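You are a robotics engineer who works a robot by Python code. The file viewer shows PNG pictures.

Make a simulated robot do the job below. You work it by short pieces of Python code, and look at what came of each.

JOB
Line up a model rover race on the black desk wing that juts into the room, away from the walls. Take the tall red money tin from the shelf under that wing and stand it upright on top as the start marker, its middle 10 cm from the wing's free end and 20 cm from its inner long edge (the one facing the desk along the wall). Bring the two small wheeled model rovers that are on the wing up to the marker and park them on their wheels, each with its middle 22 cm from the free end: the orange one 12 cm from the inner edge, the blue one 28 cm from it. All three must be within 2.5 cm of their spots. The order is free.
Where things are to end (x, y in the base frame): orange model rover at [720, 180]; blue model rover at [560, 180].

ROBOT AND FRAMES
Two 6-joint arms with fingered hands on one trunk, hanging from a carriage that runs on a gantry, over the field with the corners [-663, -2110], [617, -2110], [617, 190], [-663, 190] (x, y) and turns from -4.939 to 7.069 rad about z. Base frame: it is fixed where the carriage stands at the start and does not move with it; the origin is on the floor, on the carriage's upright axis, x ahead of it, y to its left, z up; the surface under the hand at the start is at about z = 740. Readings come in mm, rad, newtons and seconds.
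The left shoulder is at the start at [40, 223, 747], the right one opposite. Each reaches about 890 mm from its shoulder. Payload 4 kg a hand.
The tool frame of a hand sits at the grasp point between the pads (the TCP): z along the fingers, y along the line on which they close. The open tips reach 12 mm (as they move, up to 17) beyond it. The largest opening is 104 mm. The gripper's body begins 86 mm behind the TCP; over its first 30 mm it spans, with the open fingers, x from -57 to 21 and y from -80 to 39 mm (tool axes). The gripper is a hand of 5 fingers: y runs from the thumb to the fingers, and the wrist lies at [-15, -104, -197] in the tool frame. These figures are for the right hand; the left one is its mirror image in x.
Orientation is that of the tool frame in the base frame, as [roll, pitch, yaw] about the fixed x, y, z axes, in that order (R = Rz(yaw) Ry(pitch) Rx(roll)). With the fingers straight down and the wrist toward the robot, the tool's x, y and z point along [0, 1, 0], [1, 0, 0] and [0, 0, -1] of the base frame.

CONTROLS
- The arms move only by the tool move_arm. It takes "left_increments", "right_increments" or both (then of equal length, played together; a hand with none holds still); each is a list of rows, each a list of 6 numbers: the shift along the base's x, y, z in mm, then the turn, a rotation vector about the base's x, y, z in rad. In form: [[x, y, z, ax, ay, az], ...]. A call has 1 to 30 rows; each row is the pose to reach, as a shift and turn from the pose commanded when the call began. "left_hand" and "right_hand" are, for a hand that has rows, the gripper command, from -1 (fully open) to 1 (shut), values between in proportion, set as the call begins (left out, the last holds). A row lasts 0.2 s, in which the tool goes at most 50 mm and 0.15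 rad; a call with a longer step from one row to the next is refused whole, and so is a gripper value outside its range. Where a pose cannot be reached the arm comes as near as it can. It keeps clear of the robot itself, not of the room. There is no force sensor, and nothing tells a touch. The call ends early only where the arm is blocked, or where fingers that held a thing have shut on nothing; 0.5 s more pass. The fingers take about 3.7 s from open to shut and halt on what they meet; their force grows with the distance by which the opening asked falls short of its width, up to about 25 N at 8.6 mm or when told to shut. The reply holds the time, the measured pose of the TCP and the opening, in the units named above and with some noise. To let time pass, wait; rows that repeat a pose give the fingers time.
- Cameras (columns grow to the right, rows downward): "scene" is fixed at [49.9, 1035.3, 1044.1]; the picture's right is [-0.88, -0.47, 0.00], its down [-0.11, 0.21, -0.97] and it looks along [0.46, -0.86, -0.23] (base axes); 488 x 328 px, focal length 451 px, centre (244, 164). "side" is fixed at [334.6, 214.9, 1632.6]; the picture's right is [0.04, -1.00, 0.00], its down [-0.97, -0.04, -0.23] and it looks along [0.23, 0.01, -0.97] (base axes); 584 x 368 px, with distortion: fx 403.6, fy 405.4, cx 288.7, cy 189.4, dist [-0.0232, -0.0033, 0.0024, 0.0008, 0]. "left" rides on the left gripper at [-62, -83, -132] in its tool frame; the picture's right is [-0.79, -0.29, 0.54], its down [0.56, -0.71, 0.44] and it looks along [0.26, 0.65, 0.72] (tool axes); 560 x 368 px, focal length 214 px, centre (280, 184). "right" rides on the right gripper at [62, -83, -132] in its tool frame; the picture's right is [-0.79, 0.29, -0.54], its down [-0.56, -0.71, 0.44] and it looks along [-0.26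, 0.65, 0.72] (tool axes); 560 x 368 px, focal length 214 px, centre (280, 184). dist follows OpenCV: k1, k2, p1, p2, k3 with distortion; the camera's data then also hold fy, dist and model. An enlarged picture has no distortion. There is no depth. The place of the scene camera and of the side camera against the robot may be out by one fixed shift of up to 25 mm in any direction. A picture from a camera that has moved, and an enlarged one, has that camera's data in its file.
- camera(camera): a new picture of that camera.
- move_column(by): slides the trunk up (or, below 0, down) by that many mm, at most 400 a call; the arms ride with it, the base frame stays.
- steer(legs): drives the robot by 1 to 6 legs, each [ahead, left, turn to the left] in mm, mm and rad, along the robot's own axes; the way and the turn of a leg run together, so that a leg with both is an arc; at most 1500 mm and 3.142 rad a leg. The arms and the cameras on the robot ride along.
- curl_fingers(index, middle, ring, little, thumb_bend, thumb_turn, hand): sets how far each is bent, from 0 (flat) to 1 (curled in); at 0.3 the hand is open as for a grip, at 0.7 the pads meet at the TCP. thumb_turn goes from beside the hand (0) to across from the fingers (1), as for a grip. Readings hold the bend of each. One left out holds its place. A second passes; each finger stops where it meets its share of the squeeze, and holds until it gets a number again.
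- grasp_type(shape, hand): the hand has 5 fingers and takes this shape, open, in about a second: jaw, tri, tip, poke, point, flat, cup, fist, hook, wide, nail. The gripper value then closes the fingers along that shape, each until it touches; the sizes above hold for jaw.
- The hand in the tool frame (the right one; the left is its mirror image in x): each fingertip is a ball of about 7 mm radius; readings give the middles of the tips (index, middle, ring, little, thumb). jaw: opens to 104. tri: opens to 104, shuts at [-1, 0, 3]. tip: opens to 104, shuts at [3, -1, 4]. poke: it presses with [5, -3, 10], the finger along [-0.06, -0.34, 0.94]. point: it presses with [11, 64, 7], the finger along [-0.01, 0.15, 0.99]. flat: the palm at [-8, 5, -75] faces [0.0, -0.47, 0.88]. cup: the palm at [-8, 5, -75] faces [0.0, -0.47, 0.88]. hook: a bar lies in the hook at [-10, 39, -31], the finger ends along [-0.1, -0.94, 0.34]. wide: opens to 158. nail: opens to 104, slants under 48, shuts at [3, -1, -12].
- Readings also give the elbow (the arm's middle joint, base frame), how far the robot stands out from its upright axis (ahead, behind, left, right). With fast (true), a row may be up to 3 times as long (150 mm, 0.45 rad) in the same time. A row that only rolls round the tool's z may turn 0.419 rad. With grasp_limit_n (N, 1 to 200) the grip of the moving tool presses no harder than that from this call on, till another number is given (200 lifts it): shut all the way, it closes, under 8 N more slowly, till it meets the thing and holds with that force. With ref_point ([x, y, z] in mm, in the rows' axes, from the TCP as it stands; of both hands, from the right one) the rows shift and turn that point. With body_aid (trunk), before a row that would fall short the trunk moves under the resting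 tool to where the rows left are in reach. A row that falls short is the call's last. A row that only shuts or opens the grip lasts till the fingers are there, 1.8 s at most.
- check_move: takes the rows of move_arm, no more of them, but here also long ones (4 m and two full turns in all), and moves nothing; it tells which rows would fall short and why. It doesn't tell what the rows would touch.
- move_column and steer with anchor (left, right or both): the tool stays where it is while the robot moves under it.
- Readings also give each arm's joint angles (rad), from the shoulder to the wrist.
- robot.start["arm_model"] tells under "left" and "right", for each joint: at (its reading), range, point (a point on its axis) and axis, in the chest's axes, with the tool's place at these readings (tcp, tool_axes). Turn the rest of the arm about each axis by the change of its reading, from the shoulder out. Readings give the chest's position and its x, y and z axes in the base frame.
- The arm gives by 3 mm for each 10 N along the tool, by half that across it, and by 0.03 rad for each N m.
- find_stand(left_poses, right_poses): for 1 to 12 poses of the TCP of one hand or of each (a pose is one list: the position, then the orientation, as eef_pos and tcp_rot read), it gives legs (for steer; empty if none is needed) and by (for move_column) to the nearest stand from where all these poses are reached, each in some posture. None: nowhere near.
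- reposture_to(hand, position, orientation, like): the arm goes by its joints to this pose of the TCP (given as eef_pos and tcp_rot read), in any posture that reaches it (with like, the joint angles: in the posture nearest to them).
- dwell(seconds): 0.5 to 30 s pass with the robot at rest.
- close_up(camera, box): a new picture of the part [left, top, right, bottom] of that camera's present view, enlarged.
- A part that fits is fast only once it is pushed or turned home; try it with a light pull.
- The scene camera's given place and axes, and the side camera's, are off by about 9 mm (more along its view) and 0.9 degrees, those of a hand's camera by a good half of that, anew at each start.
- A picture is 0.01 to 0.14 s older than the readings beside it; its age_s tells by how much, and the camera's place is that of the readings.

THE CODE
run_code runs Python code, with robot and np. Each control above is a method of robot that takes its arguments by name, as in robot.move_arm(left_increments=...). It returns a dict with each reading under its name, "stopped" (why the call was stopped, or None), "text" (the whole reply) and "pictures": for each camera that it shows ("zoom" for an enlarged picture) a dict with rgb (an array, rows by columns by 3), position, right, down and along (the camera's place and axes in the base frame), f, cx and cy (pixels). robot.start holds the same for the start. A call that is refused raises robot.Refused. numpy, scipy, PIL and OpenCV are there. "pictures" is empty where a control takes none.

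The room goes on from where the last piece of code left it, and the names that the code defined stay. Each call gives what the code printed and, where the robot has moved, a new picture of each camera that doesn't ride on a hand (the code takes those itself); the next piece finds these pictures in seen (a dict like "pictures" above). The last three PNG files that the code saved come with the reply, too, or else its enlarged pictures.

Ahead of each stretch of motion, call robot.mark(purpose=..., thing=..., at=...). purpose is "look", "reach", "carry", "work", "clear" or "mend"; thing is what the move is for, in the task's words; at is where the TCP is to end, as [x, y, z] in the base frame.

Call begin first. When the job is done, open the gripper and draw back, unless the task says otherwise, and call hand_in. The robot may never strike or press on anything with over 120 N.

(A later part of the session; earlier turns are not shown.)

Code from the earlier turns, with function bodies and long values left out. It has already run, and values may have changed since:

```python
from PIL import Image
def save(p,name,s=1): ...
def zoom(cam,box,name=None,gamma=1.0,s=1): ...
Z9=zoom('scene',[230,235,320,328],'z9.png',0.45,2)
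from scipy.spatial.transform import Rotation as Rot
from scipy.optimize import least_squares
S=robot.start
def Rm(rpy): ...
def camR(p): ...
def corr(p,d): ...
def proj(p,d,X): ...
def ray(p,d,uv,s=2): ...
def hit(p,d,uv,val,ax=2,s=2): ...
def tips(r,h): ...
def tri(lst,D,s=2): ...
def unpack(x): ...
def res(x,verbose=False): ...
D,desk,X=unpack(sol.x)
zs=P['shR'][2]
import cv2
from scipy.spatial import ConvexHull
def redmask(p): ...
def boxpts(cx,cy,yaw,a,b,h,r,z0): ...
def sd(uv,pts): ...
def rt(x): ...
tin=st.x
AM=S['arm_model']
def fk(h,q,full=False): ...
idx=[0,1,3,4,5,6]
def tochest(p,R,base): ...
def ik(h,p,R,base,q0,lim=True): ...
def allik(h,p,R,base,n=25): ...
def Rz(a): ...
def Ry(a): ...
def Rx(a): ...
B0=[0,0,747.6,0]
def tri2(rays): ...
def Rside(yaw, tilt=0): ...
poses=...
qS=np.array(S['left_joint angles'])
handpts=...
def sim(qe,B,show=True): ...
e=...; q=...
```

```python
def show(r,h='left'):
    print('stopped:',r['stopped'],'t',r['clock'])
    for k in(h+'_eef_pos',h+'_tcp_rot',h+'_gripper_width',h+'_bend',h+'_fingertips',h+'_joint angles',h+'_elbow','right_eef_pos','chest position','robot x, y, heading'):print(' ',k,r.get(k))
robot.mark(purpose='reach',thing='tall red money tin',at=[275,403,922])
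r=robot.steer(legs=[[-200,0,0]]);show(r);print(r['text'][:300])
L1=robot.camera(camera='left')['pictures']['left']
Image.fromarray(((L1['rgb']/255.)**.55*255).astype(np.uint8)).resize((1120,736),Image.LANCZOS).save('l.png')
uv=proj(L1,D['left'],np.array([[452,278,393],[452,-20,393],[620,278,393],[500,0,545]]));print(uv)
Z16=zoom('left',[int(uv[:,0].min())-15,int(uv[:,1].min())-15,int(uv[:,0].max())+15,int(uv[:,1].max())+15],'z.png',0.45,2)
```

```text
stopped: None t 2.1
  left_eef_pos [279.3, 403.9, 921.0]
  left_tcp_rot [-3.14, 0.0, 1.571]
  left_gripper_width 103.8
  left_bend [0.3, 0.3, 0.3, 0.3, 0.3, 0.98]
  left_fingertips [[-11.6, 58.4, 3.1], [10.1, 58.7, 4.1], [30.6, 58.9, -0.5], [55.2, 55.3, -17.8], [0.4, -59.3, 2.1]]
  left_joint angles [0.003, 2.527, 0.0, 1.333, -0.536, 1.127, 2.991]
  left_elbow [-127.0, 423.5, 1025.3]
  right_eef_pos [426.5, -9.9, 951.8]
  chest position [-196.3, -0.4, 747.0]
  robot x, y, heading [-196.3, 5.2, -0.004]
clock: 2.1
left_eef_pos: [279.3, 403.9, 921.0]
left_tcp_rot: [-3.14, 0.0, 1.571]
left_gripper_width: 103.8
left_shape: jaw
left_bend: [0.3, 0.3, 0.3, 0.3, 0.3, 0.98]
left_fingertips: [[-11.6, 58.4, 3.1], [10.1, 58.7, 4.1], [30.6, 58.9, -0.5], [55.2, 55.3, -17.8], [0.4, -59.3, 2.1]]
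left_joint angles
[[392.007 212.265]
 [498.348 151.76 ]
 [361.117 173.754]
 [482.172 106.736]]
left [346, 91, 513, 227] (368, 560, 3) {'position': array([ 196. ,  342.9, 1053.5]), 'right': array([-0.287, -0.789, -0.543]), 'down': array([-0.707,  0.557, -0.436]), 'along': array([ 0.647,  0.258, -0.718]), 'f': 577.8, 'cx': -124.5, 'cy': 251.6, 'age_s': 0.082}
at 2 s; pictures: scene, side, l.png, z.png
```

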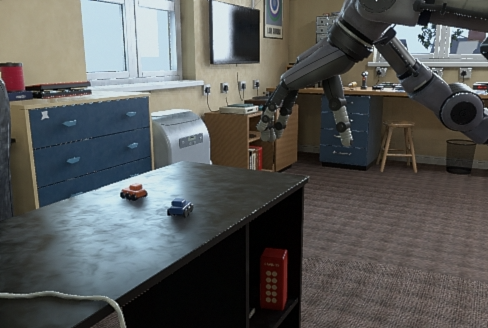

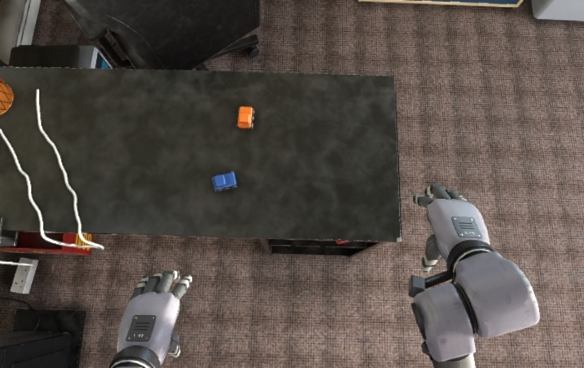

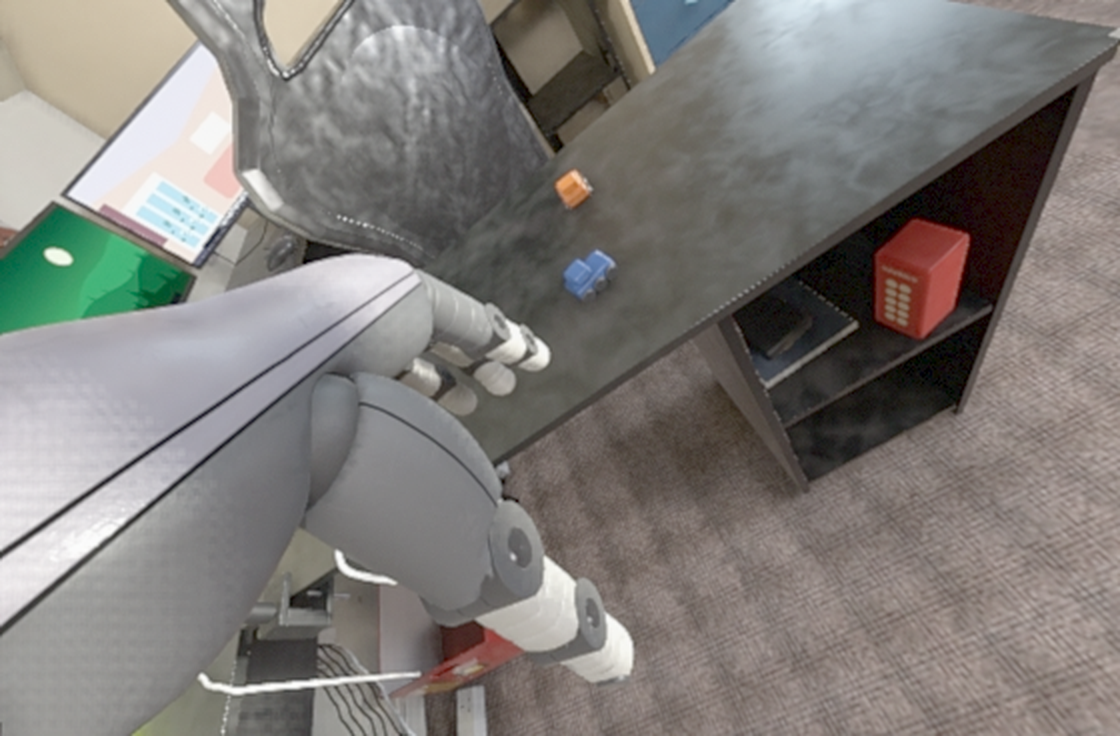

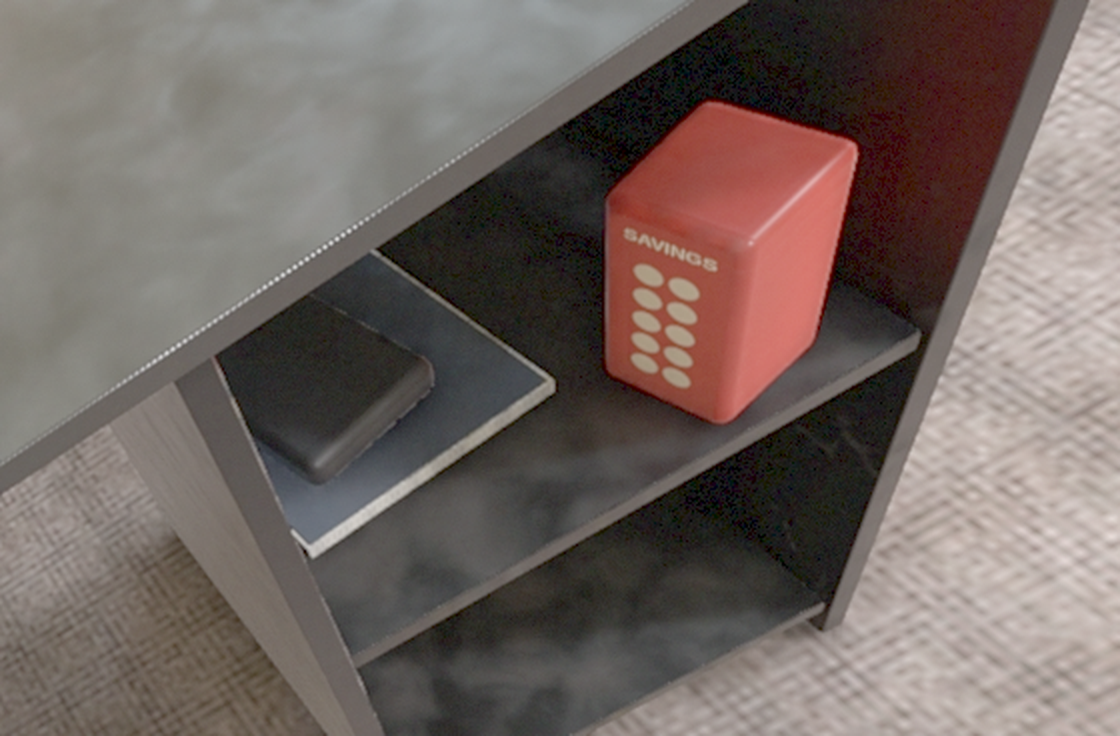

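```python
for uv in [(918,331),(355,655),(555,392),(314,557)]: print(hit(Z16,D['left'],uv,zs))
for uv in [(432,388),(322,484)]: print('case',hit(Z16,D['left'],uv,405))
print('case top',hit(Z16,D['left'],(425,360),555,0))
O16=np.array([(606,250),(606,340),(650,155),(685,119),(760,109),(820,127),(848,195),(825,315),(790,369),(750,405),(640,389),(690,413)])/2
def rt2(x): return np.r_[rt(x[:7])*.5,sd(proj(Z16,D['left'],boxpts(*x[:7],zs)),O16)]
s2=least_squares(rt2,tin,loss='soft_l1',x_scale=[1,1,.02,1,1,1,1]);print(s2.x,s2.fun[-12:])
for a,b in [((442,270),(648,275)),((484,274),(684,289)),((441,456),(644,363)),((482,461),(677,377))]:
    print(tri([('scene',Z9,a),('left',Z16,b)],D))
B1=[-196.3,0,747.3,0]
for p,yaw in [((300,200,850),0),((290,200,830),-5)]:
    q,e=ik('left',p,Rside(yaw,3),B1,[0.3,0.2,0,1.9,1.3,-1,1]);print(p,q,round(e,3),sim(q,B1))
for nm,p,R in [('m',(310,180,760),Rside(0,3)),('m',(315,160,660),Rside(3,3)),('m',(340,140,570),Rside(8,3)),('pre',(400,125,515),Rside(12,3))]:
    q,e=ik('left',p,R,B1,q);print('  ',nm,q,round(e,3),(fk('left',q,True)[2][[3,5]]+B1[:3]).round().tolist())
```

```text
[454.63  -15.621 392.836]
[453.23  278.511 392.836]
[524.209 111.396 392.836]
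[513.797 262.508 392.836]
case [559.019 156.541 405.   ]
case [543.877 234.966 405.   ]
case top [555.    159.055 442.384]
[494.57   48.996   0.222  62.317  62.086 153.387   8.713] [ 6.141  5.77   2.184  3.499  0.121  0.405 -4.104 -1.194 -1.142 -0.991  3.686  3.332]
[494.574  85.572 503.545]
[479.522  81.551 503.642]
[493.967  86.26  429.336]
[479.254  81.758 428.881]
0.0 [278. 403. 921.] dev 0 wrist [ 173.  418. 1119.] elbow [-127.  421. 1029.] clear 197
0.1 [296. 384. 943.] dev 31 wrist [ 153.  463. 1096.] elbow [-144.  465.  993.] clear 230
0.2 [306. 382. 979.] dev 68 wrist [ 138.  500. 1068.] elbow [-155.  503.  950.] clear 269
0.3 [ 311.  399. 1014.] dev 98 wrist [ 130.  529. 1033.] elbow [-158.  532.  901.] clear 282
0.4 [ 316.  431. 1031.] dev 119 wrist [129. 548. 995.] elbow [-154.  553.  849.] clear 288
0.5 [ 326.  460. 1022.] dev 125 wrist [135. 555. 955.] elbow [-142.  565.  796.] clear 280
0.6 [344. 470. 990.] dev 116 wrist [147. 548. 918.] elbow [-122.  567.  745.] clear 230
0.7 [362. 445. 946.] dev 96 wrist [163. 527. 886.] elbow [-95. 559. 697.] clear 168
0.8 [369. 383. 902.] dev 88 wrist [179. 494. 862.] elbow [-63. 542. 655.] clear 113
0.9 [351. 295. 870.] dev 62 wrist [191. 450. 849.] elbow [-26. 517. 620.] clear 79
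1.0 [300. 200. 850.] dev 0 wrist [196. 398. 845.] elbow [ 12. 483. 594.] clear 89
(300, 200, 850) [ 0.7    0.855  0.     2.22   1.568 -0.997  1.53 ] 0.0 (125, 79)
0.0 [278. 403. 921.] dev 0 wrist [ 173.  418. 1119.] elbow [-127.  421. 1029.] clear 197
0.1 [296. 382. 944.] dev 34 wrist [ 155.  462. 1098.] elbow [-143.  464.  995.] clear 231
0.2 [306. 378. 981.] dev 71 wrist [ 141.  500. 1070.] elbow [-153.  500.  954.] clear 271
0.3 [ 312.  397. 1016.] dev 100 wrist [ 133.  530. 1036.] elbow [-157.  529.  907.] clear 283
0.4 [ 318.  432. 1031.] dev 120 wrist [132. 551. 997.] elbow [-154.  550.  858.] clear 288
0.5 [ 330.  464. 1019.] dev 126 wrist [139. 561. 956.] elbow [-144.  563.  807.] clear 275
0.6 [348. 474. 982.] dev 116 wrist [151. 556. 915.] elbow [-127.  567.  756.] clear 221
0.7 [366. 448. 931.] dev 99 wrist [168. 537. 879.] elbow [-104.  562.  709.] clear 153
0.8 [370. 384. 884.] dev 94 wrist [184. 504. 851.] elbow [-75. 549. 665.] clear 94
0.9 [348. 294. 849.] dev 66 wrist [198. 459. 833.] elbow [-42. 527. 628.] clear 61
1.0 [290. 200. 830.] dev 0 wrist [203. 406. 825.] elbow [ -7. 497. 599.] clear 86
(290, 200, 830) [ 0.642  0.92   0.     2.195  1.747 -0.935  1.384] 0.0 (126, 61)
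   m [ 0.464  0.756  0.     2.262  1.468 -0.919  1.386] 0.0 [[-17.0, 459.0, 537.0], [206.0, 378.0, 755.0]]
   m [ 0.237  0.563  0.     2.268  1.302 -0.89   1.209] 0.0 [[-59.0, 407.0, 471.0], [200.0, 352.0, 655.0]]
   m [ 0.138  0.302  0.     2.147  1.158 -0.896  0.969] 0.0 [[-81.0, 325.0, 426.0], [209.0, 321.0, 565.0]]
   pre [ 0.223  0.14   0.     1.89   1.111 -0.857  0.764] 0.0 [[-52.0, 271.0, 422.0], [257.0, 297.0, 510.0]]
at 2 s; pictures: none, as the robot has not moved
```

```python
def rpy(R): return Rot.from_matrix(R).as_euler('xyz').tolist()
p=[295,200,850];R=Rside(0,6)
q,e=ik('left',p,R,B1,[0.3,0.2,0,1.9,1.3,-1,1]);print(q,e,sim(q,B1,False),rpy(R),np.abs(Rm(rpy(R))-R).max())
robot.mark(purpose='reach',thing='tall red money tin',at=p)
r=robot.reposture_to(hand='left',position=p,orientation=rpy(R),like=q.tolist());show(r)
```

```text
[ 0.724  0.866  0.     2.227  1.572 -1.047  1.526] 2.6994028493354075e-14 (131, 83) [3.141592653589793, 1.466076571675237, 1.5707963267948966] 3.3306690738754696e-16
stopped: None t 4.9
  left_eef_pos [294.8, 200.1, 849.8]
  left_tcp_rot [3.119, 1.465, 1.546]
  left_gripper_width 103.8
  left_bend [0.3, 0.3, 0.3, 0.3, 0.3, 0.98]
  left_fingertips [[-11.6, 58.4, 3.1], [10.1, 58.7, 4.1], [30.6, 58.9, -0.5], [55.2, 55.3, -17.8], [0.4, -59.3, 2.1]]
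  left_joint angles [-0.127, 2.199, 0.0, 2.215, 1.25, 0.51, 2.18]
  left_elbow [-101.5, 502.1, 942.9]
  right_eef_pos [425.5, -9.1, 952.7]
  chest position [-196.9, 0.0, 746.8]
  robot x, y, heading [-196.5, 5.2, -0.004]
at 5 s; pictures: scene, side
```

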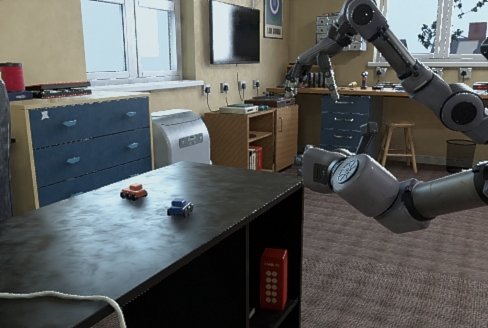

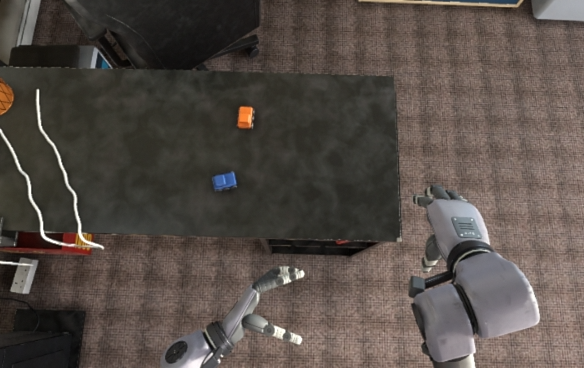

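```python
print(r['text'])
cur=r
from scipy.interpolate import CubicSpline, PchipInterpolator
def pose(r,h='left'): return np.array(r[h+'_eef_pos'],float),Rm(r[h+'_tcp_rot'])
def inc(p0,R0,p,R): return np.r_[np.array(p)-p0,Rot.from_matrix(R@R0.T).as_rotvec()].tolist()
p0,R0=pose(cur)
way=[((310,180,760),Rside(0,3)),((315,160,660),Rside(3,3)),((340,140,570),Rside(8,3)),((400,125,515),Rside(12,3)),((494,53,500),Rside(12.7,3))]
for k in range(1,6):
    c=robot.check_move(left_increments=[inc(p0,R0,*w) for w in way[:k]]);print(k,c['text'])
for q in allik('left',p0,R0,B1,40):print(q)
q=np.array(cur['left_joint angles'])
for w in way:
    q,e=ik('left',*w,B1,q,lim=False);print(q,round(e,3))
```

```text
clock: 4.9
left_eef_pos: [294.8, 200.1, 849.8]
left_tcp_rot: [3.119, 1.465, 1.546]
left_gripper_width: 103.8
left_shape: jaw
left_bend: [0.3, 0.3, 0.3, 0.3, 0.3, 0.98]
left_fingertips: [[-11.6, 58.4, 3.1], [10.1, 58.7, 4.1], [30.6, 58.9, -0.5], [55.2, 55.3, -17.8], [0.4, -59.3, 2.1]]
left_joint angles: [-0.127, 2.199, 0.0, 2.215, 1.25, 0.51, 2.18]
left_elbow: [-101.5, 502.1, 942.9]
right_eef_pos: [425.5, -9.1, 952.7]
right_tcp_rot: [-3.141, 0.0, 1.572]
right_gripper_width: 103.8
right_shape: jaw
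right_bend: [0.3, 0.3, 0.3, 0.3, 0.3, 0.98]
right_fingertips: [[11.3, 58.0, 3.0], [-9.6, 58.4, 3.8], [-30.5, 58.9, 0.5], [-54.8, 54.7, -17.8], [0.5, -58.6, 1.9]]
right_joint angles: [2.089, -0.41, 0.0, 0.356, -0.052, -1.81, 0.394]
right_elbow: [101.5, -86.0, 929.1]
trunk travel left (down, up): [-160.0, 640.0]
robot x, y, heading: [-196.5, 5.2, -0.004]
stands out: [699.0, 94.0, 583.0, 296.0]
chest position: [-196.9, 0.0, 746.8]
chest axes: [[1.0, 0.0001, 0.0], [-0.0001, 1.0, 0.0], [0.0, 0.0, 1.0]]
1 every row is in reach
left fingertips at the last pose, as now bent (base frame): [[368.0, 176.0, 771.0], [369.0, 177.0, 750.0], [369.0, 182.0, 729.0], [365.0, 201.0, 706.0], [251.0, 178.0, 760.0]]
2 left hand would fall short: row 2 (row 2: joint 2 at its end (1 is at the shoulder); short by 10.0 mm and 0.0 rad; another posture of the arm reaches the last pose; with body_aid the robot looks for a place from which the rows are in reach)
left fingertips at the last pose, as now bent (base frame): [[373.0, 160.0, 671.0], [374.0, 160.0, 650.0], [374.0, 165.0, 629.0], [369.0, 184.0, 606.0], [256.0, 155.0, 660.0]]
3 left hand would fall short: row 2, 3 (row 2: joint 2 at its end (1 is at the shoulder); short by 10.0 mm and 0.0 rad; another posture of the arm reaches the last pose; with body_aid the robot looks for a place from which the rows are in reach)
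left fingertips at the last pose, as now bent (base frame): [[398.0, 145.0, 581.0], [399.0, 145.0, 560.0], [398.0, 150.0, 539.0], [392.0, 168.0, 516.0], [282.0, 130.0, 570.0]]
4 left hand would fall short: row 2, 3, 4 (row 2: joint 2 at its end (1 is at the shoulder); short by 10.0 mm and 0.0 rad; another posture of the arm reaches the last pose; with body_aid the robot looks for a place from which the rows are in reach)
left fingertips at the last pose, as now bent (base frame): [[458.0, 134.0, 526.0], [459.0, 134.0, 505.0], [457.0, 139.0, 484.0], [449.0, 157.0, 461.0], [343.0, 111.0, 515.0]]
5 left hand would fall short: row 2, 3, 4, 5 (row 2: joint 2 at its end (1 is at the shoulder); short by 10.0 mm and 0.0 rad; another posture of the arm reaches the last pose; with body_aid the robot looks for a place from which the rows are in reach)
left fingertips at the last pose, as now bent (base frame): [[552.0, 62.0, 511.0], [552.0, 63.0, 490.0], [551.0, 68.0, 469.0], [543.0, 85.0, 446.0], [437.0, 38.0, 500.0]]
[ 0.778  0.776  0.     1.806 -1.436  1.149 -2.045]
[-0.125  2.194  0.     2.216  1.243  0.505  2.185]
[ 0.724  0.867  0.     2.226  1.577 -1.045  1.521]
[-0.178  2.452  0.     1.828 -2.037 -0.782 -0.516]
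[-0.419  2.375  0.     2.262  1.64   0.803  1.744] 0.0
[-0.742  2.59   0.     2.266  1.882  1.135  1.467] 0.0
[-1.066  2.874  0.     2.134  2.136  1.459  1.409] 0.0
[-1.272  3.049  0.     1.853  2.339  1.499  1.531] 0.0
[-1.42   3.252  0.     1.413  2.519  1.285  1.731] 0.0
at 5 s; pictures: scene, side
```

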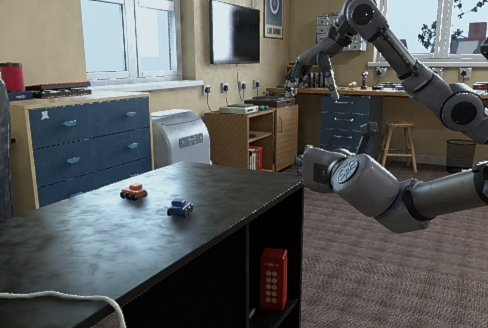

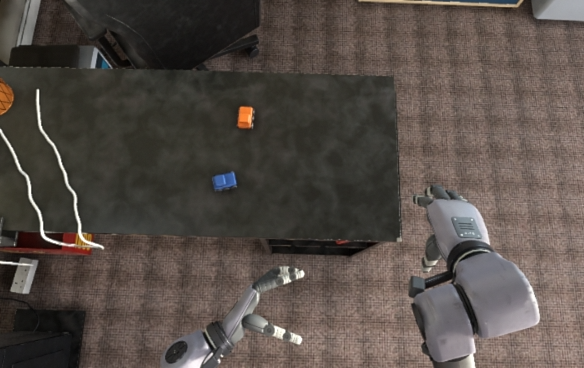

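```python
qS=np.array(cur['left_joint angles'])
for p,yaw in [((300,170,620),0),((300,160,580),5),((320,150,560),8),((340,140,540),10),((300,190,560),5),((370,130,520),12)]:
    for q in allik('left',p,Rside(yaw,4),B1,16): print(p,yaw,q,sim(q,B1,False))
q,e=ik('left',(320,150,560),Rside(8,4),B1,[0.3,0.2,0,1.9,1.3,-1,1]);sim(q,B1)
```

```text
(300, 170, 620) 0 [ 0.184  0.595  0.     1.816 -1.362  0.877 -2.619] (89, 58)
(300, 170, 620) 0 [-0.839  2.5    0.     2.23   1.744  1.114  1.427] (10, 50)
(300, 170, 620) 0 [ 0.138  0.666  0.     2.232  1.489 -0.795  1.029] (112, 37)
(300, 160, 580) 5 [ 0.084  0.531  0.     1.838 -1.435  0.778 -2.666] (94, 62)
(300, 160, 580) 5 [ 0.043  0.525  0.     2.25   1.305 -0.787  1.014] (112, 41)
(320, 150, 560) 8 [ 0.099  0.442  0.     1.786 -1.52   0.764 -2.687] (107, 45)
(320, 150, 560) 8 [ 0.064  0.377  0.     2.195  1.192 -0.841  0.971] (127, 31)
(340, 140, 540) 10 [ 0.122  0.358  0.     1.716 -1.573  0.758 -2.739] (124, 27)
(340, 140, 540) 10 [ 0.091  0.267  0.     2.122  1.129 -0.865  0.904] (145, 17)
(300, 190, 560) 5 [ 0.041  0.583  0.     1.77  -1.278  0.767 -2.822] (109, 62)
(300, 190, 560) 5 [-0.006  0.677  0.     2.184  1.508 -0.657  0.883] (113, 34)
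(370, 130, 520) 12 [ 0.174  0.272  0.     1.604 -1.61   0.748 -2.815] (151, 0)
(370, 130, 520) 12 [ 0.144  0.172  0.     2.009  1.082 -0.866  0.825] (170, 0)
0.0 [295. 200. 850.] dev 0 wrist [191. 398. 856.] elbow [-101.  501.  944.] clear 94
0.1 [308. 235. 831.] dev 40 wrist [186. 423. 829.] elbow [-110.  533.  892.] clear 74
0.2 [318. 264. 805.] dev 74 wrist [181. 441. 798.] elbow [-118.  555.  834.] clear 55
0.3 [326. 286. 773.] dev 101 wrist [177. 452. 764.] elbow [-124.  566.  773.] clear 47
0.4 [332. 298. 737.] dev 119 wrist [175. 456. 728.] elbow [-128.  565.  711.] clear 39
0.5 [336. 299. 699.] dev 127 wrist [174. 453. 693.] elbow [-129.  553.  650.] clear 33
0.6 [338. 289. 661.] dev 123 wrist [175. 441. 658.] elbow [-128.  531.  593.] clear 31
0.7 [338. 268. 626.] dev 108 wrist [177. 423. 626.] elbow [-125.  498.  540.] clear 31
0.8 [335. 236. 596.] dev 81 wrist [180. 398. 598.] elbow [-119.  455.  494.] clear 33
0.9 [329. 197. 573.] dev 45 wrist [184. 367. 576.] elbow [-113.  406.  457.] clear 38
1.0 [320. 150. 560.] dev 0 wrist [189. 331. 559.] elbow [-106.  350.  430.] clear 45
at 5 s; pictures: none, as the robot has not moved
```

```python
p=[305,155,570];R=Rside(5,4)
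q,e=ik('left',p,R,B1,[0.3,0.2,0,1.9,1.3,-1,1]);print(q,e,sim(q,B1,False))
robot.mark(purpose='reach',thing='tall red money tin',at=p)
cur=robot.reposture_to(hand='left',position=p,orientation=rpy(R),like=[float(v) for v in q]);show(cur)
L2=robot.camera(camera='left')['pictures']['left']
def sv(p,name,g=.55,s=2,polys=(),d=None):
    a=((np.asarray(p['rgb'])/255.)**g*255).astype(np.uint8);a=cv2.resize(a,None,fx=s,fy=s,interpolation=cv2.INTER_CUBIC)
    for B in polys:
        uv=proj(p,d,B)*s;cv2.polylines(a,[uv[ConvexHull(uv).vertices].round().astype(np.int32)],True,(0,255,0),1)
    Image.fromarray(a).save(name)
tin=np.array([494.7,47.5,0.222,62,62.5,152,8])
sv(L2,'l.png',polys=[boxpts(*tin,zs)],d=D['left'])
```

```text
[ 0.05   0.476  0.     2.223  1.296 -0.814  0.974] 1.0606977402793229e-10 (120, 37)
Traceback (most recent call last):
  File "code20", line 5, in <module>
    cur=robot.reposture_to(hand='left',position=p,orientation=rpy(R),like=[float(v) for v in q]);show(cur)
Refused: it found no way there; nothing moved
at 5 s; pictures: scene, side
```

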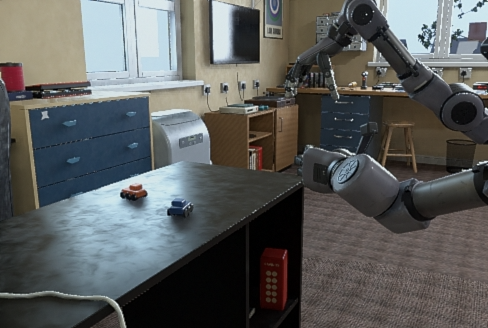

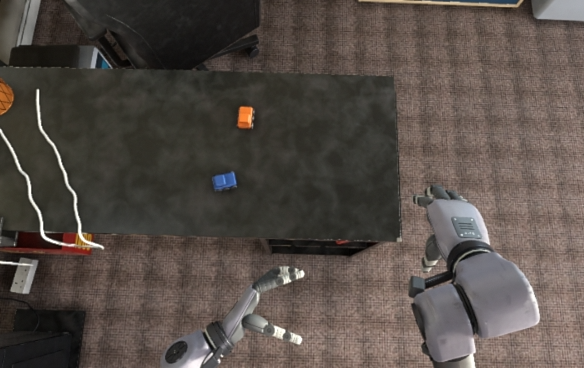

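```python
def jac(h,q):
    p,R=fk(h,q);J=[]
    for i in idx:
        d=np.array(q,float);d[i]+=1e-5;a,b=fk(h,d);J.append(np.r_[(a-p)/300,Rot.from_matrix(b@R.T).as_rotvec()]/1e-5)
    return np.array(J).T
qe,e=ik('left',(305,155,570),Rside(5,4),B1,[0.3,0.2,0,1.9,1.3,-1,1])
for s in np.linspace(0,1,21):
    q=qS+(qe-qS)*s;J=jac('left',q);print(round(s,2),q,round(np.linalg.det(J),3),np.linalg.svd(J)[1][-2:])
p0,R0=pose(cur);off=p0-fk('left',qS)[0]
rows=[]
for s in np.linspace(0,1,21)[1:]:
    a,b=fk('left',qS+(qe-qS)*s);rows.append(inc(p0,R0,a+off,b))
print(robot.check_move(left_increments=rows+[inc(p0,R0,*w) for w in way[3:]])['text'])
```

```text
0.0 [-0.127  2.199  0.     2.215  1.25   0.51   2.18 ] 0.199 [0.288 0.139]
0.05 [-0.118  2.113  0.     2.215  1.252  0.444  2.12 ] 0.153 [0.262 0.116]
0.1 [-0.109  2.027  0.     2.216  1.255  0.378  2.059] 0.112 [0.235 0.094]
0.15 [-0.1    1.941  0.     2.216  1.257  0.311  1.999] 0.076 [0.208 0.072]
0.2 [-0.092  1.854  0.     2.217  1.259  0.245  1.939] 0.047 [0.18  0.052]
0.25 [-0.083  1.768  0.     2.217  1.262  0.179  1.879] 0.025 [0.152 0.032]
0.3 [-0.074  1.682  0.     2.217  1.264  0.113  1.818] 0.011 [0.126 0.017]
0.35 [-0.065  1.596  0.     2.218  1.266  0.047  1.758] 0.004 [0.106 0.008]
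0.4 [-0.056  1.51   0.     2.218  1.269 -0.02   1.698] 0.006 [0.098 0.012]
0.45 [-0.047  1.424  0.     2.219  1.271 -0.086  1.637] 0.016 [0.103 0.031]
0.5 [-0.038  1.337  0.     2.219  1.273 -0.152  1.577] 0.034 [0.117 0.058]
0.55 [-0.029  1.251  0.     2.219  1.276 -0.218  1.517] 0.059 [0.136 0.089]
0.6 [-0.021  1.165  0.     2.22   1.278 -0.284  1.457] 0.091 [0.159 0.119]
0.65 [-0.012  1.079  0.     2.22   1.28  -0.35   1.396] 0.129 [0.188 0.145]
0.7 [-0.003  0.993  0.     2.221  1.282 -0.417  1.336] 0.173 [0.222 0.168]
0.75 [ 0.006  0.907  0.     2.221  1.285 -0.483  1.276] 0.221 [0.257 0.188]
0.8 [ 0.015  0.821  0.     2.222  1.287 -0.549  1.216] 0.272 [0.294 0.206]
0.85 [ 0.024  0.734  0.     2.222  1.289 -0.615  1.155] 0.325 [0.331 0.223]
0.9 [ 0.033  0.648  0.     2.222  1.292 -0.681  1.095] 0.378 [0.367 0.24 ]
0.95 [ 0.041  0.562  0.     2.223  1.294 -0.748  1.035] 0.431 [0.402 0.255]
1.0 [ 0.05   0.476  0.     2.223  1.296 -0.814  0.974] 0.483 [0.436 0.27 ]
every row is in reach
left fingertips at the last pose, as now bent (base frame): [[552.0, 62.0, 511.0], [552.0, 63.0, 490.0], [551.0, 68.0, 469.0], [543.0, 85.0, 446.0], [437.0, 38.0, 500.0]]
at 5 s; pictures: scene, side
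```

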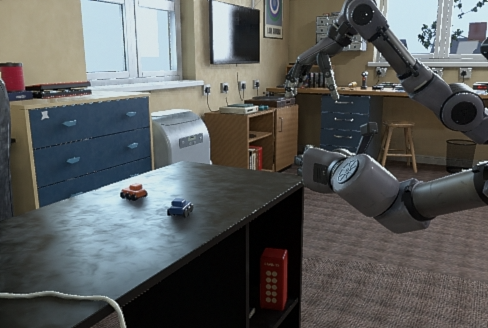

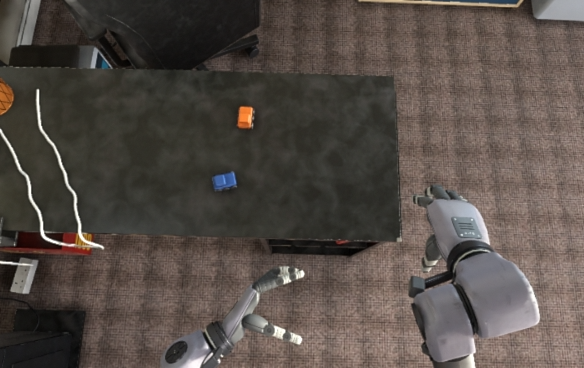

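```python
def jacA(h,q):
    m=AM[h];R=np.eye(3);t=np.zeros(3);pts=[];ax=[]
    for i in idx:
        p=np.array(m['point'][i]);a=np.array(m['axis'][i]);a=a/np.linalg.norm(a);pts.append(R@p+t);ax.append(R@a)
        Ri=cv2.Rodrigues(a*(q[i]-m['at'][i]))[0];t=t+R@(p-Ri@p);R=R@Ri
    P=R@np.array(m['tcp'])+t;ax=np.array(ax);pts=np.array(pts)
    return P,R@np.array(m['tool_axes']).T,np.c_[np.cross(ax,P-pts)/300,ax].T
pe,Re=np.array([365,135,525.]),Rside(10,4)
qe,e=ik('left',pe,Re,B1,[0.3,0.2,0,1.9,1.3,-1,1]);print(qe,e)
ss=np.linspace(0,1,25)
def qpath(c,s):
    q=qS+(qe-qS)*s;q[idx]+=np.sin(np.pi*s)*c[:6]+np.sin(2*np.pi*s)*c[6:12]+np.sin(3*np.pi*s)*c[12:];return q
def cost(c,smin,v=False):
    r=[];pp=None
    for s in ss:
        q=qpath(c,s);P,R,J=jacA('left',q);P=P+off;sg=np.linalg.svd(J,compute_uv=False)[-1]*np.sign(np.linalg.det(J))
        H=P+handpts@R.T;cl=np.hypot(np.maximum(432-H[:,0],0),np.maximum(H[:,2]-741,0)).min() if P[2]>600 or P[1]>170 else 99
        r+=[max(0,smin-sg)*1500,max(0,50-cl)*2,max(0,q[3]-2.35)*300]
        if pp is not None: r+=list(P-pp)+list(250*cv2.Rodrigues(R@Rp.T)[0].ravel())+list(100*(q-qp))
        pp,Rp,qp=P,R,q
        if v: print(round(s,2),q,P.round(),np.degrees(Rot.from_matrix(R@R0.T).as_rotvec()).round(),round(sg,3),round(cl))
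    return np.array(r)
best=[]
for c0 in (np.zeros(18),np.r_[0,0,0,0,.4,0,np.zeros(12)],np.r_[0,0,0,0,-.4,0,np.zeros(12)],np.r_[0,0,0,-.6,0,.6,np.zeros(12)]):
    o=least_squares(cost,c0,args=(0.075,),max_nfev=40);best.append(o);print(o.cost)
o=min(best,key=lambda o:o.cost);cost(o.x,0.075,True);
```

```text
[ 0.149  0.22   0.     2.014  1.146 -0.875  0.823] 3.0071411409428874e-10
11209.708426358462
11354.035898655902
11874.0730796807
12556.948721235694
0.0 [-0.127  2.199  0.     2.215  1.25   0.51   2.18 ] [295. 200. 850.] [ 0. -0. -0.] 0.139 94
0.04 [-0.172  2.162  0.     2.21   1.215  0.546  2.152] [293. 202. 835.] [-1. -1. -2.] 0.146 86
0.08 [-0.212  2.117  0.     2.208  1.179  0.571  2.123] [290. 205. 819.] [-2. -2. -3.] 0.148 82
0.12 [-0.244  2.057  0.     2.209  1.14   0.578  2.093] [286. 210. 803.] [-3. -3. -4.] 0.141 81
0.17 [-0.266  1.976  0.     2.216  1.097  0.559  2.059] [283. 217. 787.] [-4. -4. -3.] 0.125 83
0.21 [-0.274  1.873  0.     2.229  1.051  0.511  2.022] [279. 225. 771.] [-5. -5. -2.] 0.1 81
0.25 [-0.271  1.749  0.     2.248  1.005  0.435  1.979] [277. 233. 754.] [-6. -6.  0.] 0.072 81
0.29 [-0.255  1.607  0.     2.271  0.962  0.333  1.931] [276. 239. 738.] [-6. -7.  3.] 0.046 84
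0.33 [-0.231  1.453  0.     2.297  0.925  0.212  1.875] [277. 243. 722.] [-7. -8.  7.] 0.033 86
0.38 [-0.201  1.295  0.     2.322  0.898  0.08   1.811] [280. 244. 707.] [-7. -9. 10.] 0.039 87
0.42 [-0.168  1.141  0.     2.346  0.884 -0.054  1.74 ] [283. 241. 693.] [-7. -9. 14.] 0.068 86
0.46 [-0.136  0.998  0.     2.364  0.886 -0.183  1.662] [287. 236. 680.] [-8. -8. 16.] 0.113 83
0.5 [-0.107  0.871  0.     2.376  0.905 -0.299  1.577] [290. 227. 666.] [-8. -7. 17.] 0.166 80
0.54 [-0.082  0.766  0.     2.379  0.938 -0.397  1.488] [293. 217. 653.] [-8. -6. 18.] 0.218 77
0.58 [-0.063  0.682  0.     2.373  0.984 -0.475  1.397] [295. 206. 640.] [-7. -5. 17.] 0.234 74
0.62 [-0.048  0.617  0.     2.358  1.037 -0.535  1.307] [297. 195. 627.] [-7. -4. 16.] 0.236 72
0.67 [-0.036  0.57   0.     2.335  1.093 -0.578  1.22 ] [300. 187. 613.] [-7. -4. 14.] 0.237 69
0.71 [-0.025  0.533  0.     2.305  1.145 -0.611  1.139] [303. 180. 600.] [-6. -3. 13.] 0.237 65
0.75 [-0.013  0.501  0.     2.269  1.187 -0.638  1.067] [308. 176. 587.] [-6. -3. 12.] 0.239 60
0.79 [ 0.002  0.469  0.     2.23   1.217 -0.664  1.004] [315. 173. 574.] [-5. -3. 12.] 0.244 53
0.83 [ 0.022  0.433  0.     2.188  1.23  -0.694  0.952] [323. 170. 562.] [-5. -3. 12.] 0.251 99
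0.88 [ 0.047  0.389  0.     2.145  1.227 -0.73   0.909] [333. 165. 551.] [-4. -2. 12.] 0.261 99
0.92 [ 0.078  0.338  0.     2.101  1.209 -0.773  0.875] [343. 159. 541.] [-4. -2. 11.] 0.275 99
0.96 [ 0.112  0.281  0.     2.057  1.18  -0.822  0.848] [354. 149. 532.] [-3. -1. 11.] 0.29 99
1.0 [ 0.149  0.22   0.     2.014  1.146 -0.875  0.823] [365. 135. 525.] [-2. -0. 10.] 0.306 99
at 5 s; pictures: none, as the robot has not moved
```

```python
def cost2(c,smin):
    r=cost(c,smin);k=[0]+[3+16*i for i in range(len(ss)-1)];r[k]*=8;return r
best=[]
for c0 in (o.x,np.r_[0,0,0,0,.4,0,np.zeros(12)],np.r_[0,0,0,0,-.4,0,np.zeros(12)],np.r_[0,0,0,-.7,0,.3,np.zeros(12)],np.r_[0,0,0,.7,-.4,-.3,np.zeros(12)]):
    oo=least_squares(cost2,c0,args=(0.08,),max_nfev=50);best.append(oo);print(oo.cost)
o2=min(best,key=lambda o:o.cost);cost(o2.x,0.08,True);
```

```text
142508.7332454085
137174.122292043
159765.40587784394
150798.55317284784
132555.93668468573
0.0 [-0.127  2.199  0.     2.215  1.25   0.51   2.18 ] [295. 200. 850.] [ 0. -0. -0.] 0.139 94
0.04 [-0.04   2.282  0.     2.387  1.522  0.442  2.107] [264. 163. 842.] [-2.  8.  1.] 0.126 121
0.08 [0.043 2.34  0.    2.542 1.778 0.359 2.033] [229. 141. 816.] [-1. 16.  3.] 0.131 144
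0.12 [0.12  2.351 0.    2.668 2.003 0.25  1.957] [193. 132. 781.] [ 0. 25.  6.] 0.146 176
0.17 [0.185 2.301 0.    2.753 2.185 0.108 1.879] [157. 128. 747.] [ 2. 33.  6.] 0.112 214
0.21 [ 0.238  2.183  0.     2.793  2.317 -0.069  1.798] [124. 123. 722.] [ 3. 40.  3.] 0.077 251
0.25 [ 0.275  2.003  0.     2.786  2.396 -0.274  1.715] [ 96. 115. 710.] [ 5. 44. -4.] 0.06 279
0.29 [ 0.295  1.772  0.     2.74   2.426 -0.495  1.63 ] [ 77. 109. 708.] [  5.  45. -14.] 0.061 287
0.33 [ 0.298  1.513  0.     2.663  2.413 -0.717  1.546] [ 72. 108. 710.] [  4.  42. -24.] 0.082 283
0.38 [ 0.285  1.248  0.     2.568  2.367 -0.921  1.463] [ 79. 110. 706.] [  2.  39. -32.] 0.12 269
0.42 [ 0.256  1.004  0.     2.467  2.298 -1.09   1.384] [ 96. 111. 691.] [ -2.  35. -38.] 0.172 248
0.46 [ 0.214  0.801  0.     2.375  2.217 -1.209  1.31 ] [116. 108. 668.] [ -6.  32. -41.] 0.228 227
0.5 [ 0.163  0.655  0.     2.299  2.134 -1.269  1.242] [136. 102. 639.] [-10.  30. -40.] 0.279 209
0.54 [ 0.107  0.574  0.     2.247  2.056 -1.269  1.181] [153.  98. 611.] [-13.  30. -37.] 0.313 194
0.58 [ 0.05   0.553  0.     2.22   1.985 -1.214  1.127] [170. 100. 584.] [-15.  29. -32.] 0.326 99
0.62 [-0.002  0.583  0.     2.214  1.923 -1.116  1.081] [186. 110. 564.] [-15.  27. -25.] 0.316 99
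0.67 [-0.045  0.644  0.     2.225  1.867 -0.993  1.04 ] [202. 125. 551.] [-13.  24. -18.] 0.287 99
0.71 [-0.075  0.715  0.     2.242  1.813 -0.865  1.005] [218. 143. 548.] [-10.  20. -12.] 0.251 99
0.75 [-0.09   0.772  0.     2.257  1.754 -0.751  0.975] [234. 159. 551.] [-8. 15. -7.] 0.219 99
0.79 [-0.087  0.796  0.     2.261  1.686 -0.669  0.947] [251. 172. 558.] [-5.  9. -2.] 0.2 107
0.83 [-0.066  0.772  0.     2.248  1.604 -0.63   0.921] [270. 182. 563.] [-3.  4.  1.] 0.197 90
0.88 [-0.029  0.696  0.     2.214  1.507 -0.637  0.896] [291. 187. 563.] [-2. -0.  5.] 0.21 70
0.92 [ 0.022  0.57   0.     2.16   1.396 -0.688  0.872] [316. 185. 555.] [-2. -2.  8.] 0.236 49
0.96 [ 0.083  0.405  0.     2.091  1.274 -0.772  0.847] [341. 169. 540.] [-2. -2. 10.] 0.27 99
1.0 [ 0.149  0.22   0.     2.014  1.146 -0.875  0.823] [365. 135. 525.] [-2. -0. 10.] 0.306 99
at 5 s; pictures: none, as the robot has not moved
```

```python
def mkrows(sl,dp=np.zeros(3),dr=np.zeros(3)):
    rows=[]
    for s in sl:
        a,b=fk('left',qpath(o.x,s));w=np.sin(np.pi*min(s/0.66,1))**2
        rows.append(inc(p0,R0,a+off+w*dp,Rot.from_rotvec(w*dr).as_matrix()@b))
    return rows
sl=np.linspace(0,1,23)[1:]
tail=[inc(p0,R0,*w) for w in way[3:]]
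print(robot.check_move(left_increments=mkrows(sl)+tail)['text'][:200])
for i in range(3):
    for sg in(-1,1):
        d=np.zeros(3);d[i]=sg
        for m_ in (5,12): print(i,sg*m_,robot.check_move(left_increments=mkrows(sl,dp=d*m_)+tail)['text'].split('\n')[0][:150])
        print('rot',i,sg,robot.check_move(left_increments=mkrows(sl,dr=d*.04)+tail)['text'].split('\n')[0][:150])
```

```text
every row is in reach
left fingertips at the last pose, as now bent (base frame): [[552.0, 62.0, 511.0], [552.0, 63.0, 490.0], [551.0, 68.0, 469.0], [543.0, 85.0, 446.0], [437.0, 38.0, 500.0]]
0 -5 every row is in reach
0 -12 every row is in reach
rot 0 -1 every row is in reach
0 5 every row is in reach
0 12 left hand would fall short: row 15, 16, 17, 18, 19, 20, 21, 22, 23, 24 (row 15: joint 2 at its end (1 is at the shoulder); short by 7.0 mm and 0.0 rad
rot 0 1 every row is in reach
1 -5 every row is in reach
1 -12 left hand would fall short: row 15, 16, 17, 18, 19, 20, 21, 22, 23, 24 (row 15: joint 2 at its end (1 is at the shoulder); short by 7.0 mm and 0.0 rad
rot 1 -1 every row is in reach
1 5 every row is in reach
1 12 every row is in reach
rot 1 1 every row is in reach
2 -5 every row is in reach
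2 -12 every row is in reach
rot 2 -1 every row is in reach
2 5 every row is in reach
2 12 every row is in reach
rot 2 1 every row is in reach
at 5 s; pictures: scene, side
```

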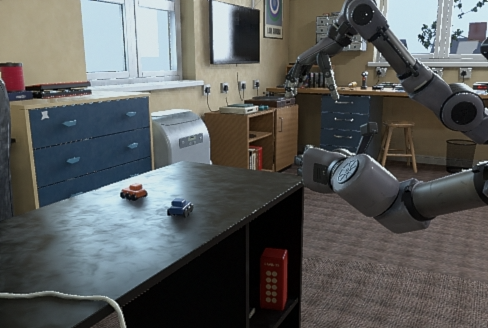

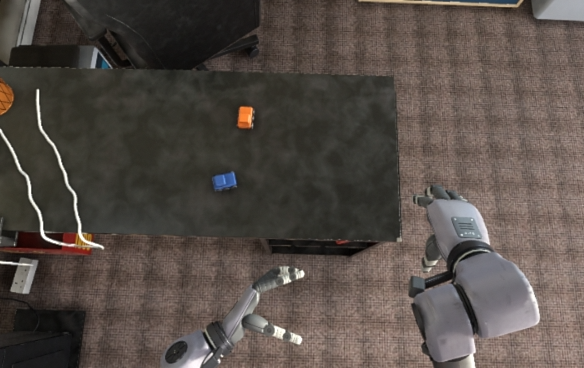

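```python
rows=mkrows(sl,dp=np.array([-3,5,0.]))
print(robot.check_move(left_increments=rows+tail)['text'][:100])
robot.mark(purpose='reach',thing='tall red money tin',at=pe.tolist())
cur=robot.move_arm(left_increments=rows);show(cur)
L2=robot.camera(camera='left')['pictures']['left']
def sv(p,name,g=.55,s=2,polys=(),d=None):
    a=((np.asarray(p['rgb'])/255.)**g*255).astype(np.uint8);a=cv2.resize(a,None,fx=s,fy=s,interpolation=cv2.INTER_CUBIC)
    for B in polys:
        uv=proj(p,d,B)*s;cv2.polylines(a,[uv[ConvexHull(uv).vertices].round().astype(np.int32)],True,(0,255,0),1)
    Image.fromarray(a).save(name)
tin=np.array([494.7,47.5,0.222,62,62.5,152,8])
sv(L2,'l.png',polys=[boxpts(*tin,zs)],d=D['left'])
```

```text
every row is in reach
left fingertips at the last pose, as now bent (base frame): [[552.0, 62.0, 511
stopped: None t 9.9
  left_eef_pos [363.0, 136.1, 525.4]
  left_tcp_rot [-3.119, 1.501, 1.768]
  left_gripper_width 103.8
  left_bend [0.3, 0.3, 0.3, 0.3, 0.3, 0.98]
  left_fingertips [[-11.6, 58.4, 3.1], [10.1, 58.7, 4.1], [30.6, 58.9, -0.5], [55.2, 55.3, -17.8], [0.4, -59.3, 2.1]]
  left_joint angles [0.147, 0.222, 0.0, 2.018, 1.145, -0.876, 0.827]
  left_elbow [-78.6, 301.3, 420.1]
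  right_eef_pos [426.1, -8.7, 951.3]
  chest position [-197.2, 0.5, 746.7]
  robot x, y, heading [-196.5, 5.2, -0.004]
at 10 s; pictures: scene, side, l.png
```

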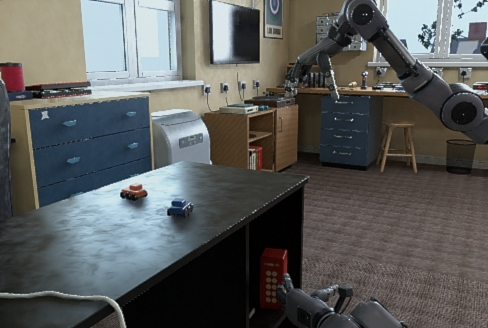

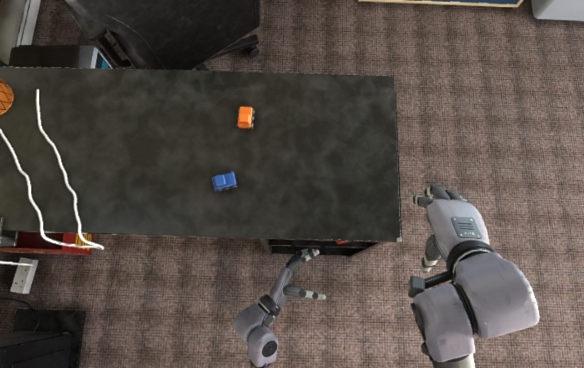

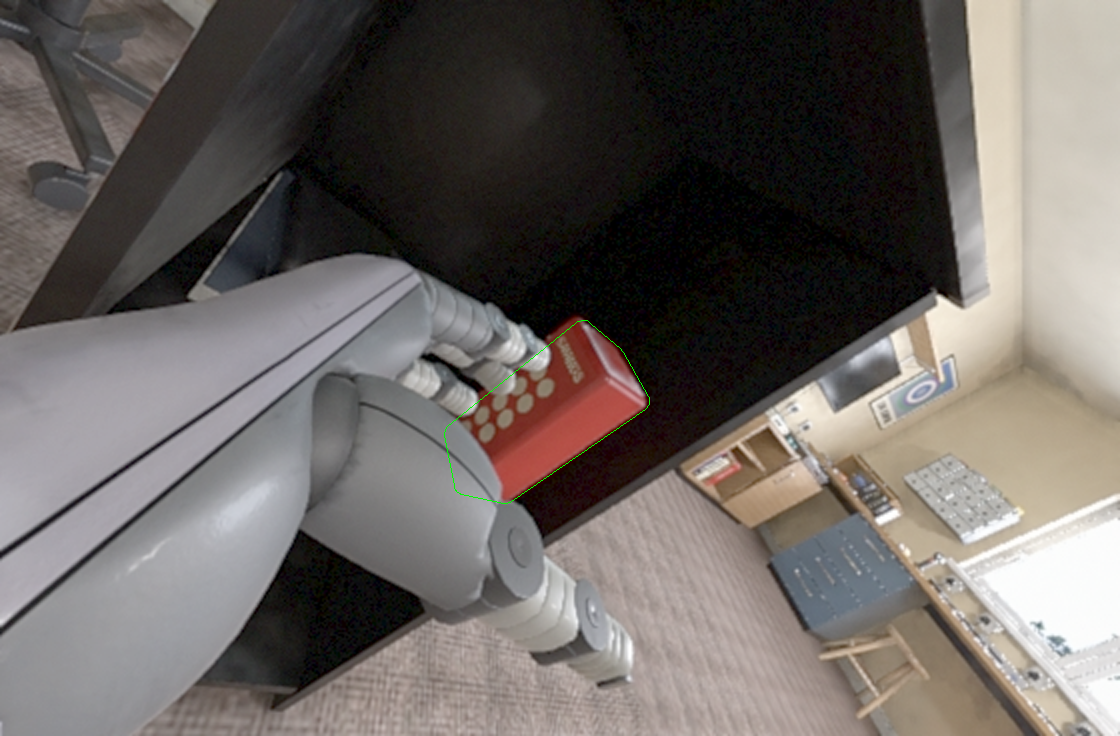

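```python
def plan(p0,R0,way,vmax=35,wmax=0.12,n=None,ease=True):
    # smooth path through the waypoints, eased at both ends; returns rows and absolute poses
    Y=np.array([np.zeros(6)]+[inc(p0,R0,*w) for w in way])
    seg=np.maximum(np.linalg.norm(np.diff(Y[:,:3],axis=0),axis=1)/vmax,np.linalg.norm(np.diff(Y[:,3:],axis=0),axis=1)/wmax)
    t=np.r_[0,np.cumsum(seg)];f=PchipInterpolator(t,Y)
    tt=np.linspace(0,t[-1],600);F=f(tt);d=np.diff(F,axis=0)
    a=np.r_[0,np.cumsum(np.maximum(np.linalg.norm(d[:,:3],axis=1)/vmax,np.linalg.norm(d[:,3:],axis=1)/wmax))]
    n=n or int(np.ceil(a[-1]+2.3))
    w=np.minimum(1,np.minimum((np.arange(n)+1)/2.5,(n-np.arange(n))/4.5)) if ease else np.ones(n)
    rows=f(np.interp(np.cumsum(w)/w.sum()*a[-1],a,tt))
    return rows.tolist(),[(p0+x[:3],Rot.from_rotvec(x[3:]).as_matrix()@R0) for x in rows]
def trace(ps,r):
    q=np.array(r['left_joint angles']);B=list(r['chest position'])+[np.arctan2(r['chest axes'][0][1],r['chest axes'][0][0])]
    for p,R in ps:
        q,e=ik('left',p,R,B,q);J=fk('left',q,True)[2]+B[:3];print(p.round(),q.round(2),round(e,3),J[3].round(),J[5].round())
tc=np.array([495.7,49.0]);ty=0.222;U=np.array([np.cos(ty),np.sin(ty)]);V=np.array([-np.sin(ty),np.cos(ty)])
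def tp(u,v,z): return np.r_[tc+u*U+v*V,z]
Rg=Rside(12.7,2)
p0,R0=pose(cur)
rows,ps=plan(p0,R0,[(tp(-55,88,512),Rside(12,3)),(tp(-14,66,505),Rg),(tp(-1,42,503),Rg),(tp(0,5,503),Rg)],vmax=24)
trace(ps,cur);print(robot.check_move(left_increments=rows)['text'])
robot.mark(purpose='reach',thing='tall red money tin',at=ps[-1][0].tolist())
cur=robot.move_arm(left_increments=rows,left_hand=-0.85);show(cur)
L3=robot.camera(camera='left')['pictures']['left'];tin[:2]=tc
sv(L3,'l.png',polys=[boxpts(*tin,zs)],d=D['left'])
Z=zoom('scene',[230,235,320,328],'z.png',0.45,2)
```

```text
[372. 134. 523.] [ 0.17  0.2   0.    1.99  1.14 -0.88  0.81] 0.0 [-71. 293. 419.] [234. 310. 522.]
[390. 130. 519.] [ 0.21  0.17  0.    1.92  1.13 -0.87  0.78] 0.0 [-57. 282. 421.] [250. 304. 516.]
[412. 125. 514.] [ 0.26  0.14  0.    1.84  1.12 -0.86  0.74] 0.0 [-39. 270. 425.] [270. 298. 510.]
[435. 120. 510.] [ 0.32  0.11  0.    1.75  1.13 -0.85  0.7 ] 0.0 [-21. 261. 431.] [291. 291. 504.]
[458. 114. 506.] [ 0.38  0.09  0.    1.65  1.15 -0.83  0.65] 0.0 [ -2. 253. 439.] [313. 284. 499.]
[477. 102. 504.] [ 0.43  0.05  0.    1.56  1.14 -0.82  0.61] 0.0 [ 15. 241. 448.] [332. 272. 496.]
[488.  84. 503.] [ 0.47  0.01  0.    1.51  1.11 -0.81  0.58] 0.0 [ 25. 226. 453.] [343. 254. 495.]
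[493.  69. 503.] [ 0.48 -0.03  0.    1.48  1.08 -0.8   0.58] 0.0 [ 29. 213. 456.] [347. 239. 495.]
[494.  59. 503.] [ 0.49 -0.06  0.    1.47  1.06 -0.8   0.57] 0.0 [ 30. 204. 457.] [349. 229. 495.]
[495.  54. 503.] [ 0.49 -0.07  0.    1.47  1.05 -0.8   0.57] 0.0 [ 31. 200. 458.] [349. 224. 495.]
every row is in reach
left fingertips at the last pose, as now bent (base frame): [[554.0, 63.0, 513.0], [555.0, 63.0, 492.0], [554.0, 67.0, 472.0], [546.0, 85.0, 448.0], [439.0, 38.0, 503.0]]
stopped: None t 12.2
  left_eef_pos [496.2, 53.8, 502.1]
  left_tcp_rot [-3.11, 1.538, 1.826]
  left_gripper_width 94.8
  left_bend [0.34, 0.33, 0.33, 0.33, 0.35, 0.98]
  left_fingertips [[-9.4, 50.5, 5.2], [10.2, 54.9, 3.2], [31.1, 54.8, 0.0], [53.5, 53.6, -16.6], [0.1, -55.7, 3.7]]
  left_joint angles [0.49, -0.066, 0.0, 1.464, 1.054, -0.792, 0.565]
  left_elbow [30.8, 199.9, 459.0]
  right_eef_pos [426.1, -8.8, 951.9]
  chest position [-196.9, -0.2, 746.7]
  robot x, y, heading [-196.5, 5.2, -0.004]
scene [230, 235, 320, 328] (328, 488, 3) {'position': array([  49.9, 1035.3, 1044.1]), 'right': array([-0.882, -0.471,  0.   ]), 'down': array([-0.11 ,  0.205, -0.973]), 'along': array([ 0.458, -0.858, -0.233]), 'f': 1589.2, 'cx': 134.7, 'cy': -250.4, 'age_s': 0.073}
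at 12 s; pictures: scene, side, l.png, z.png
```

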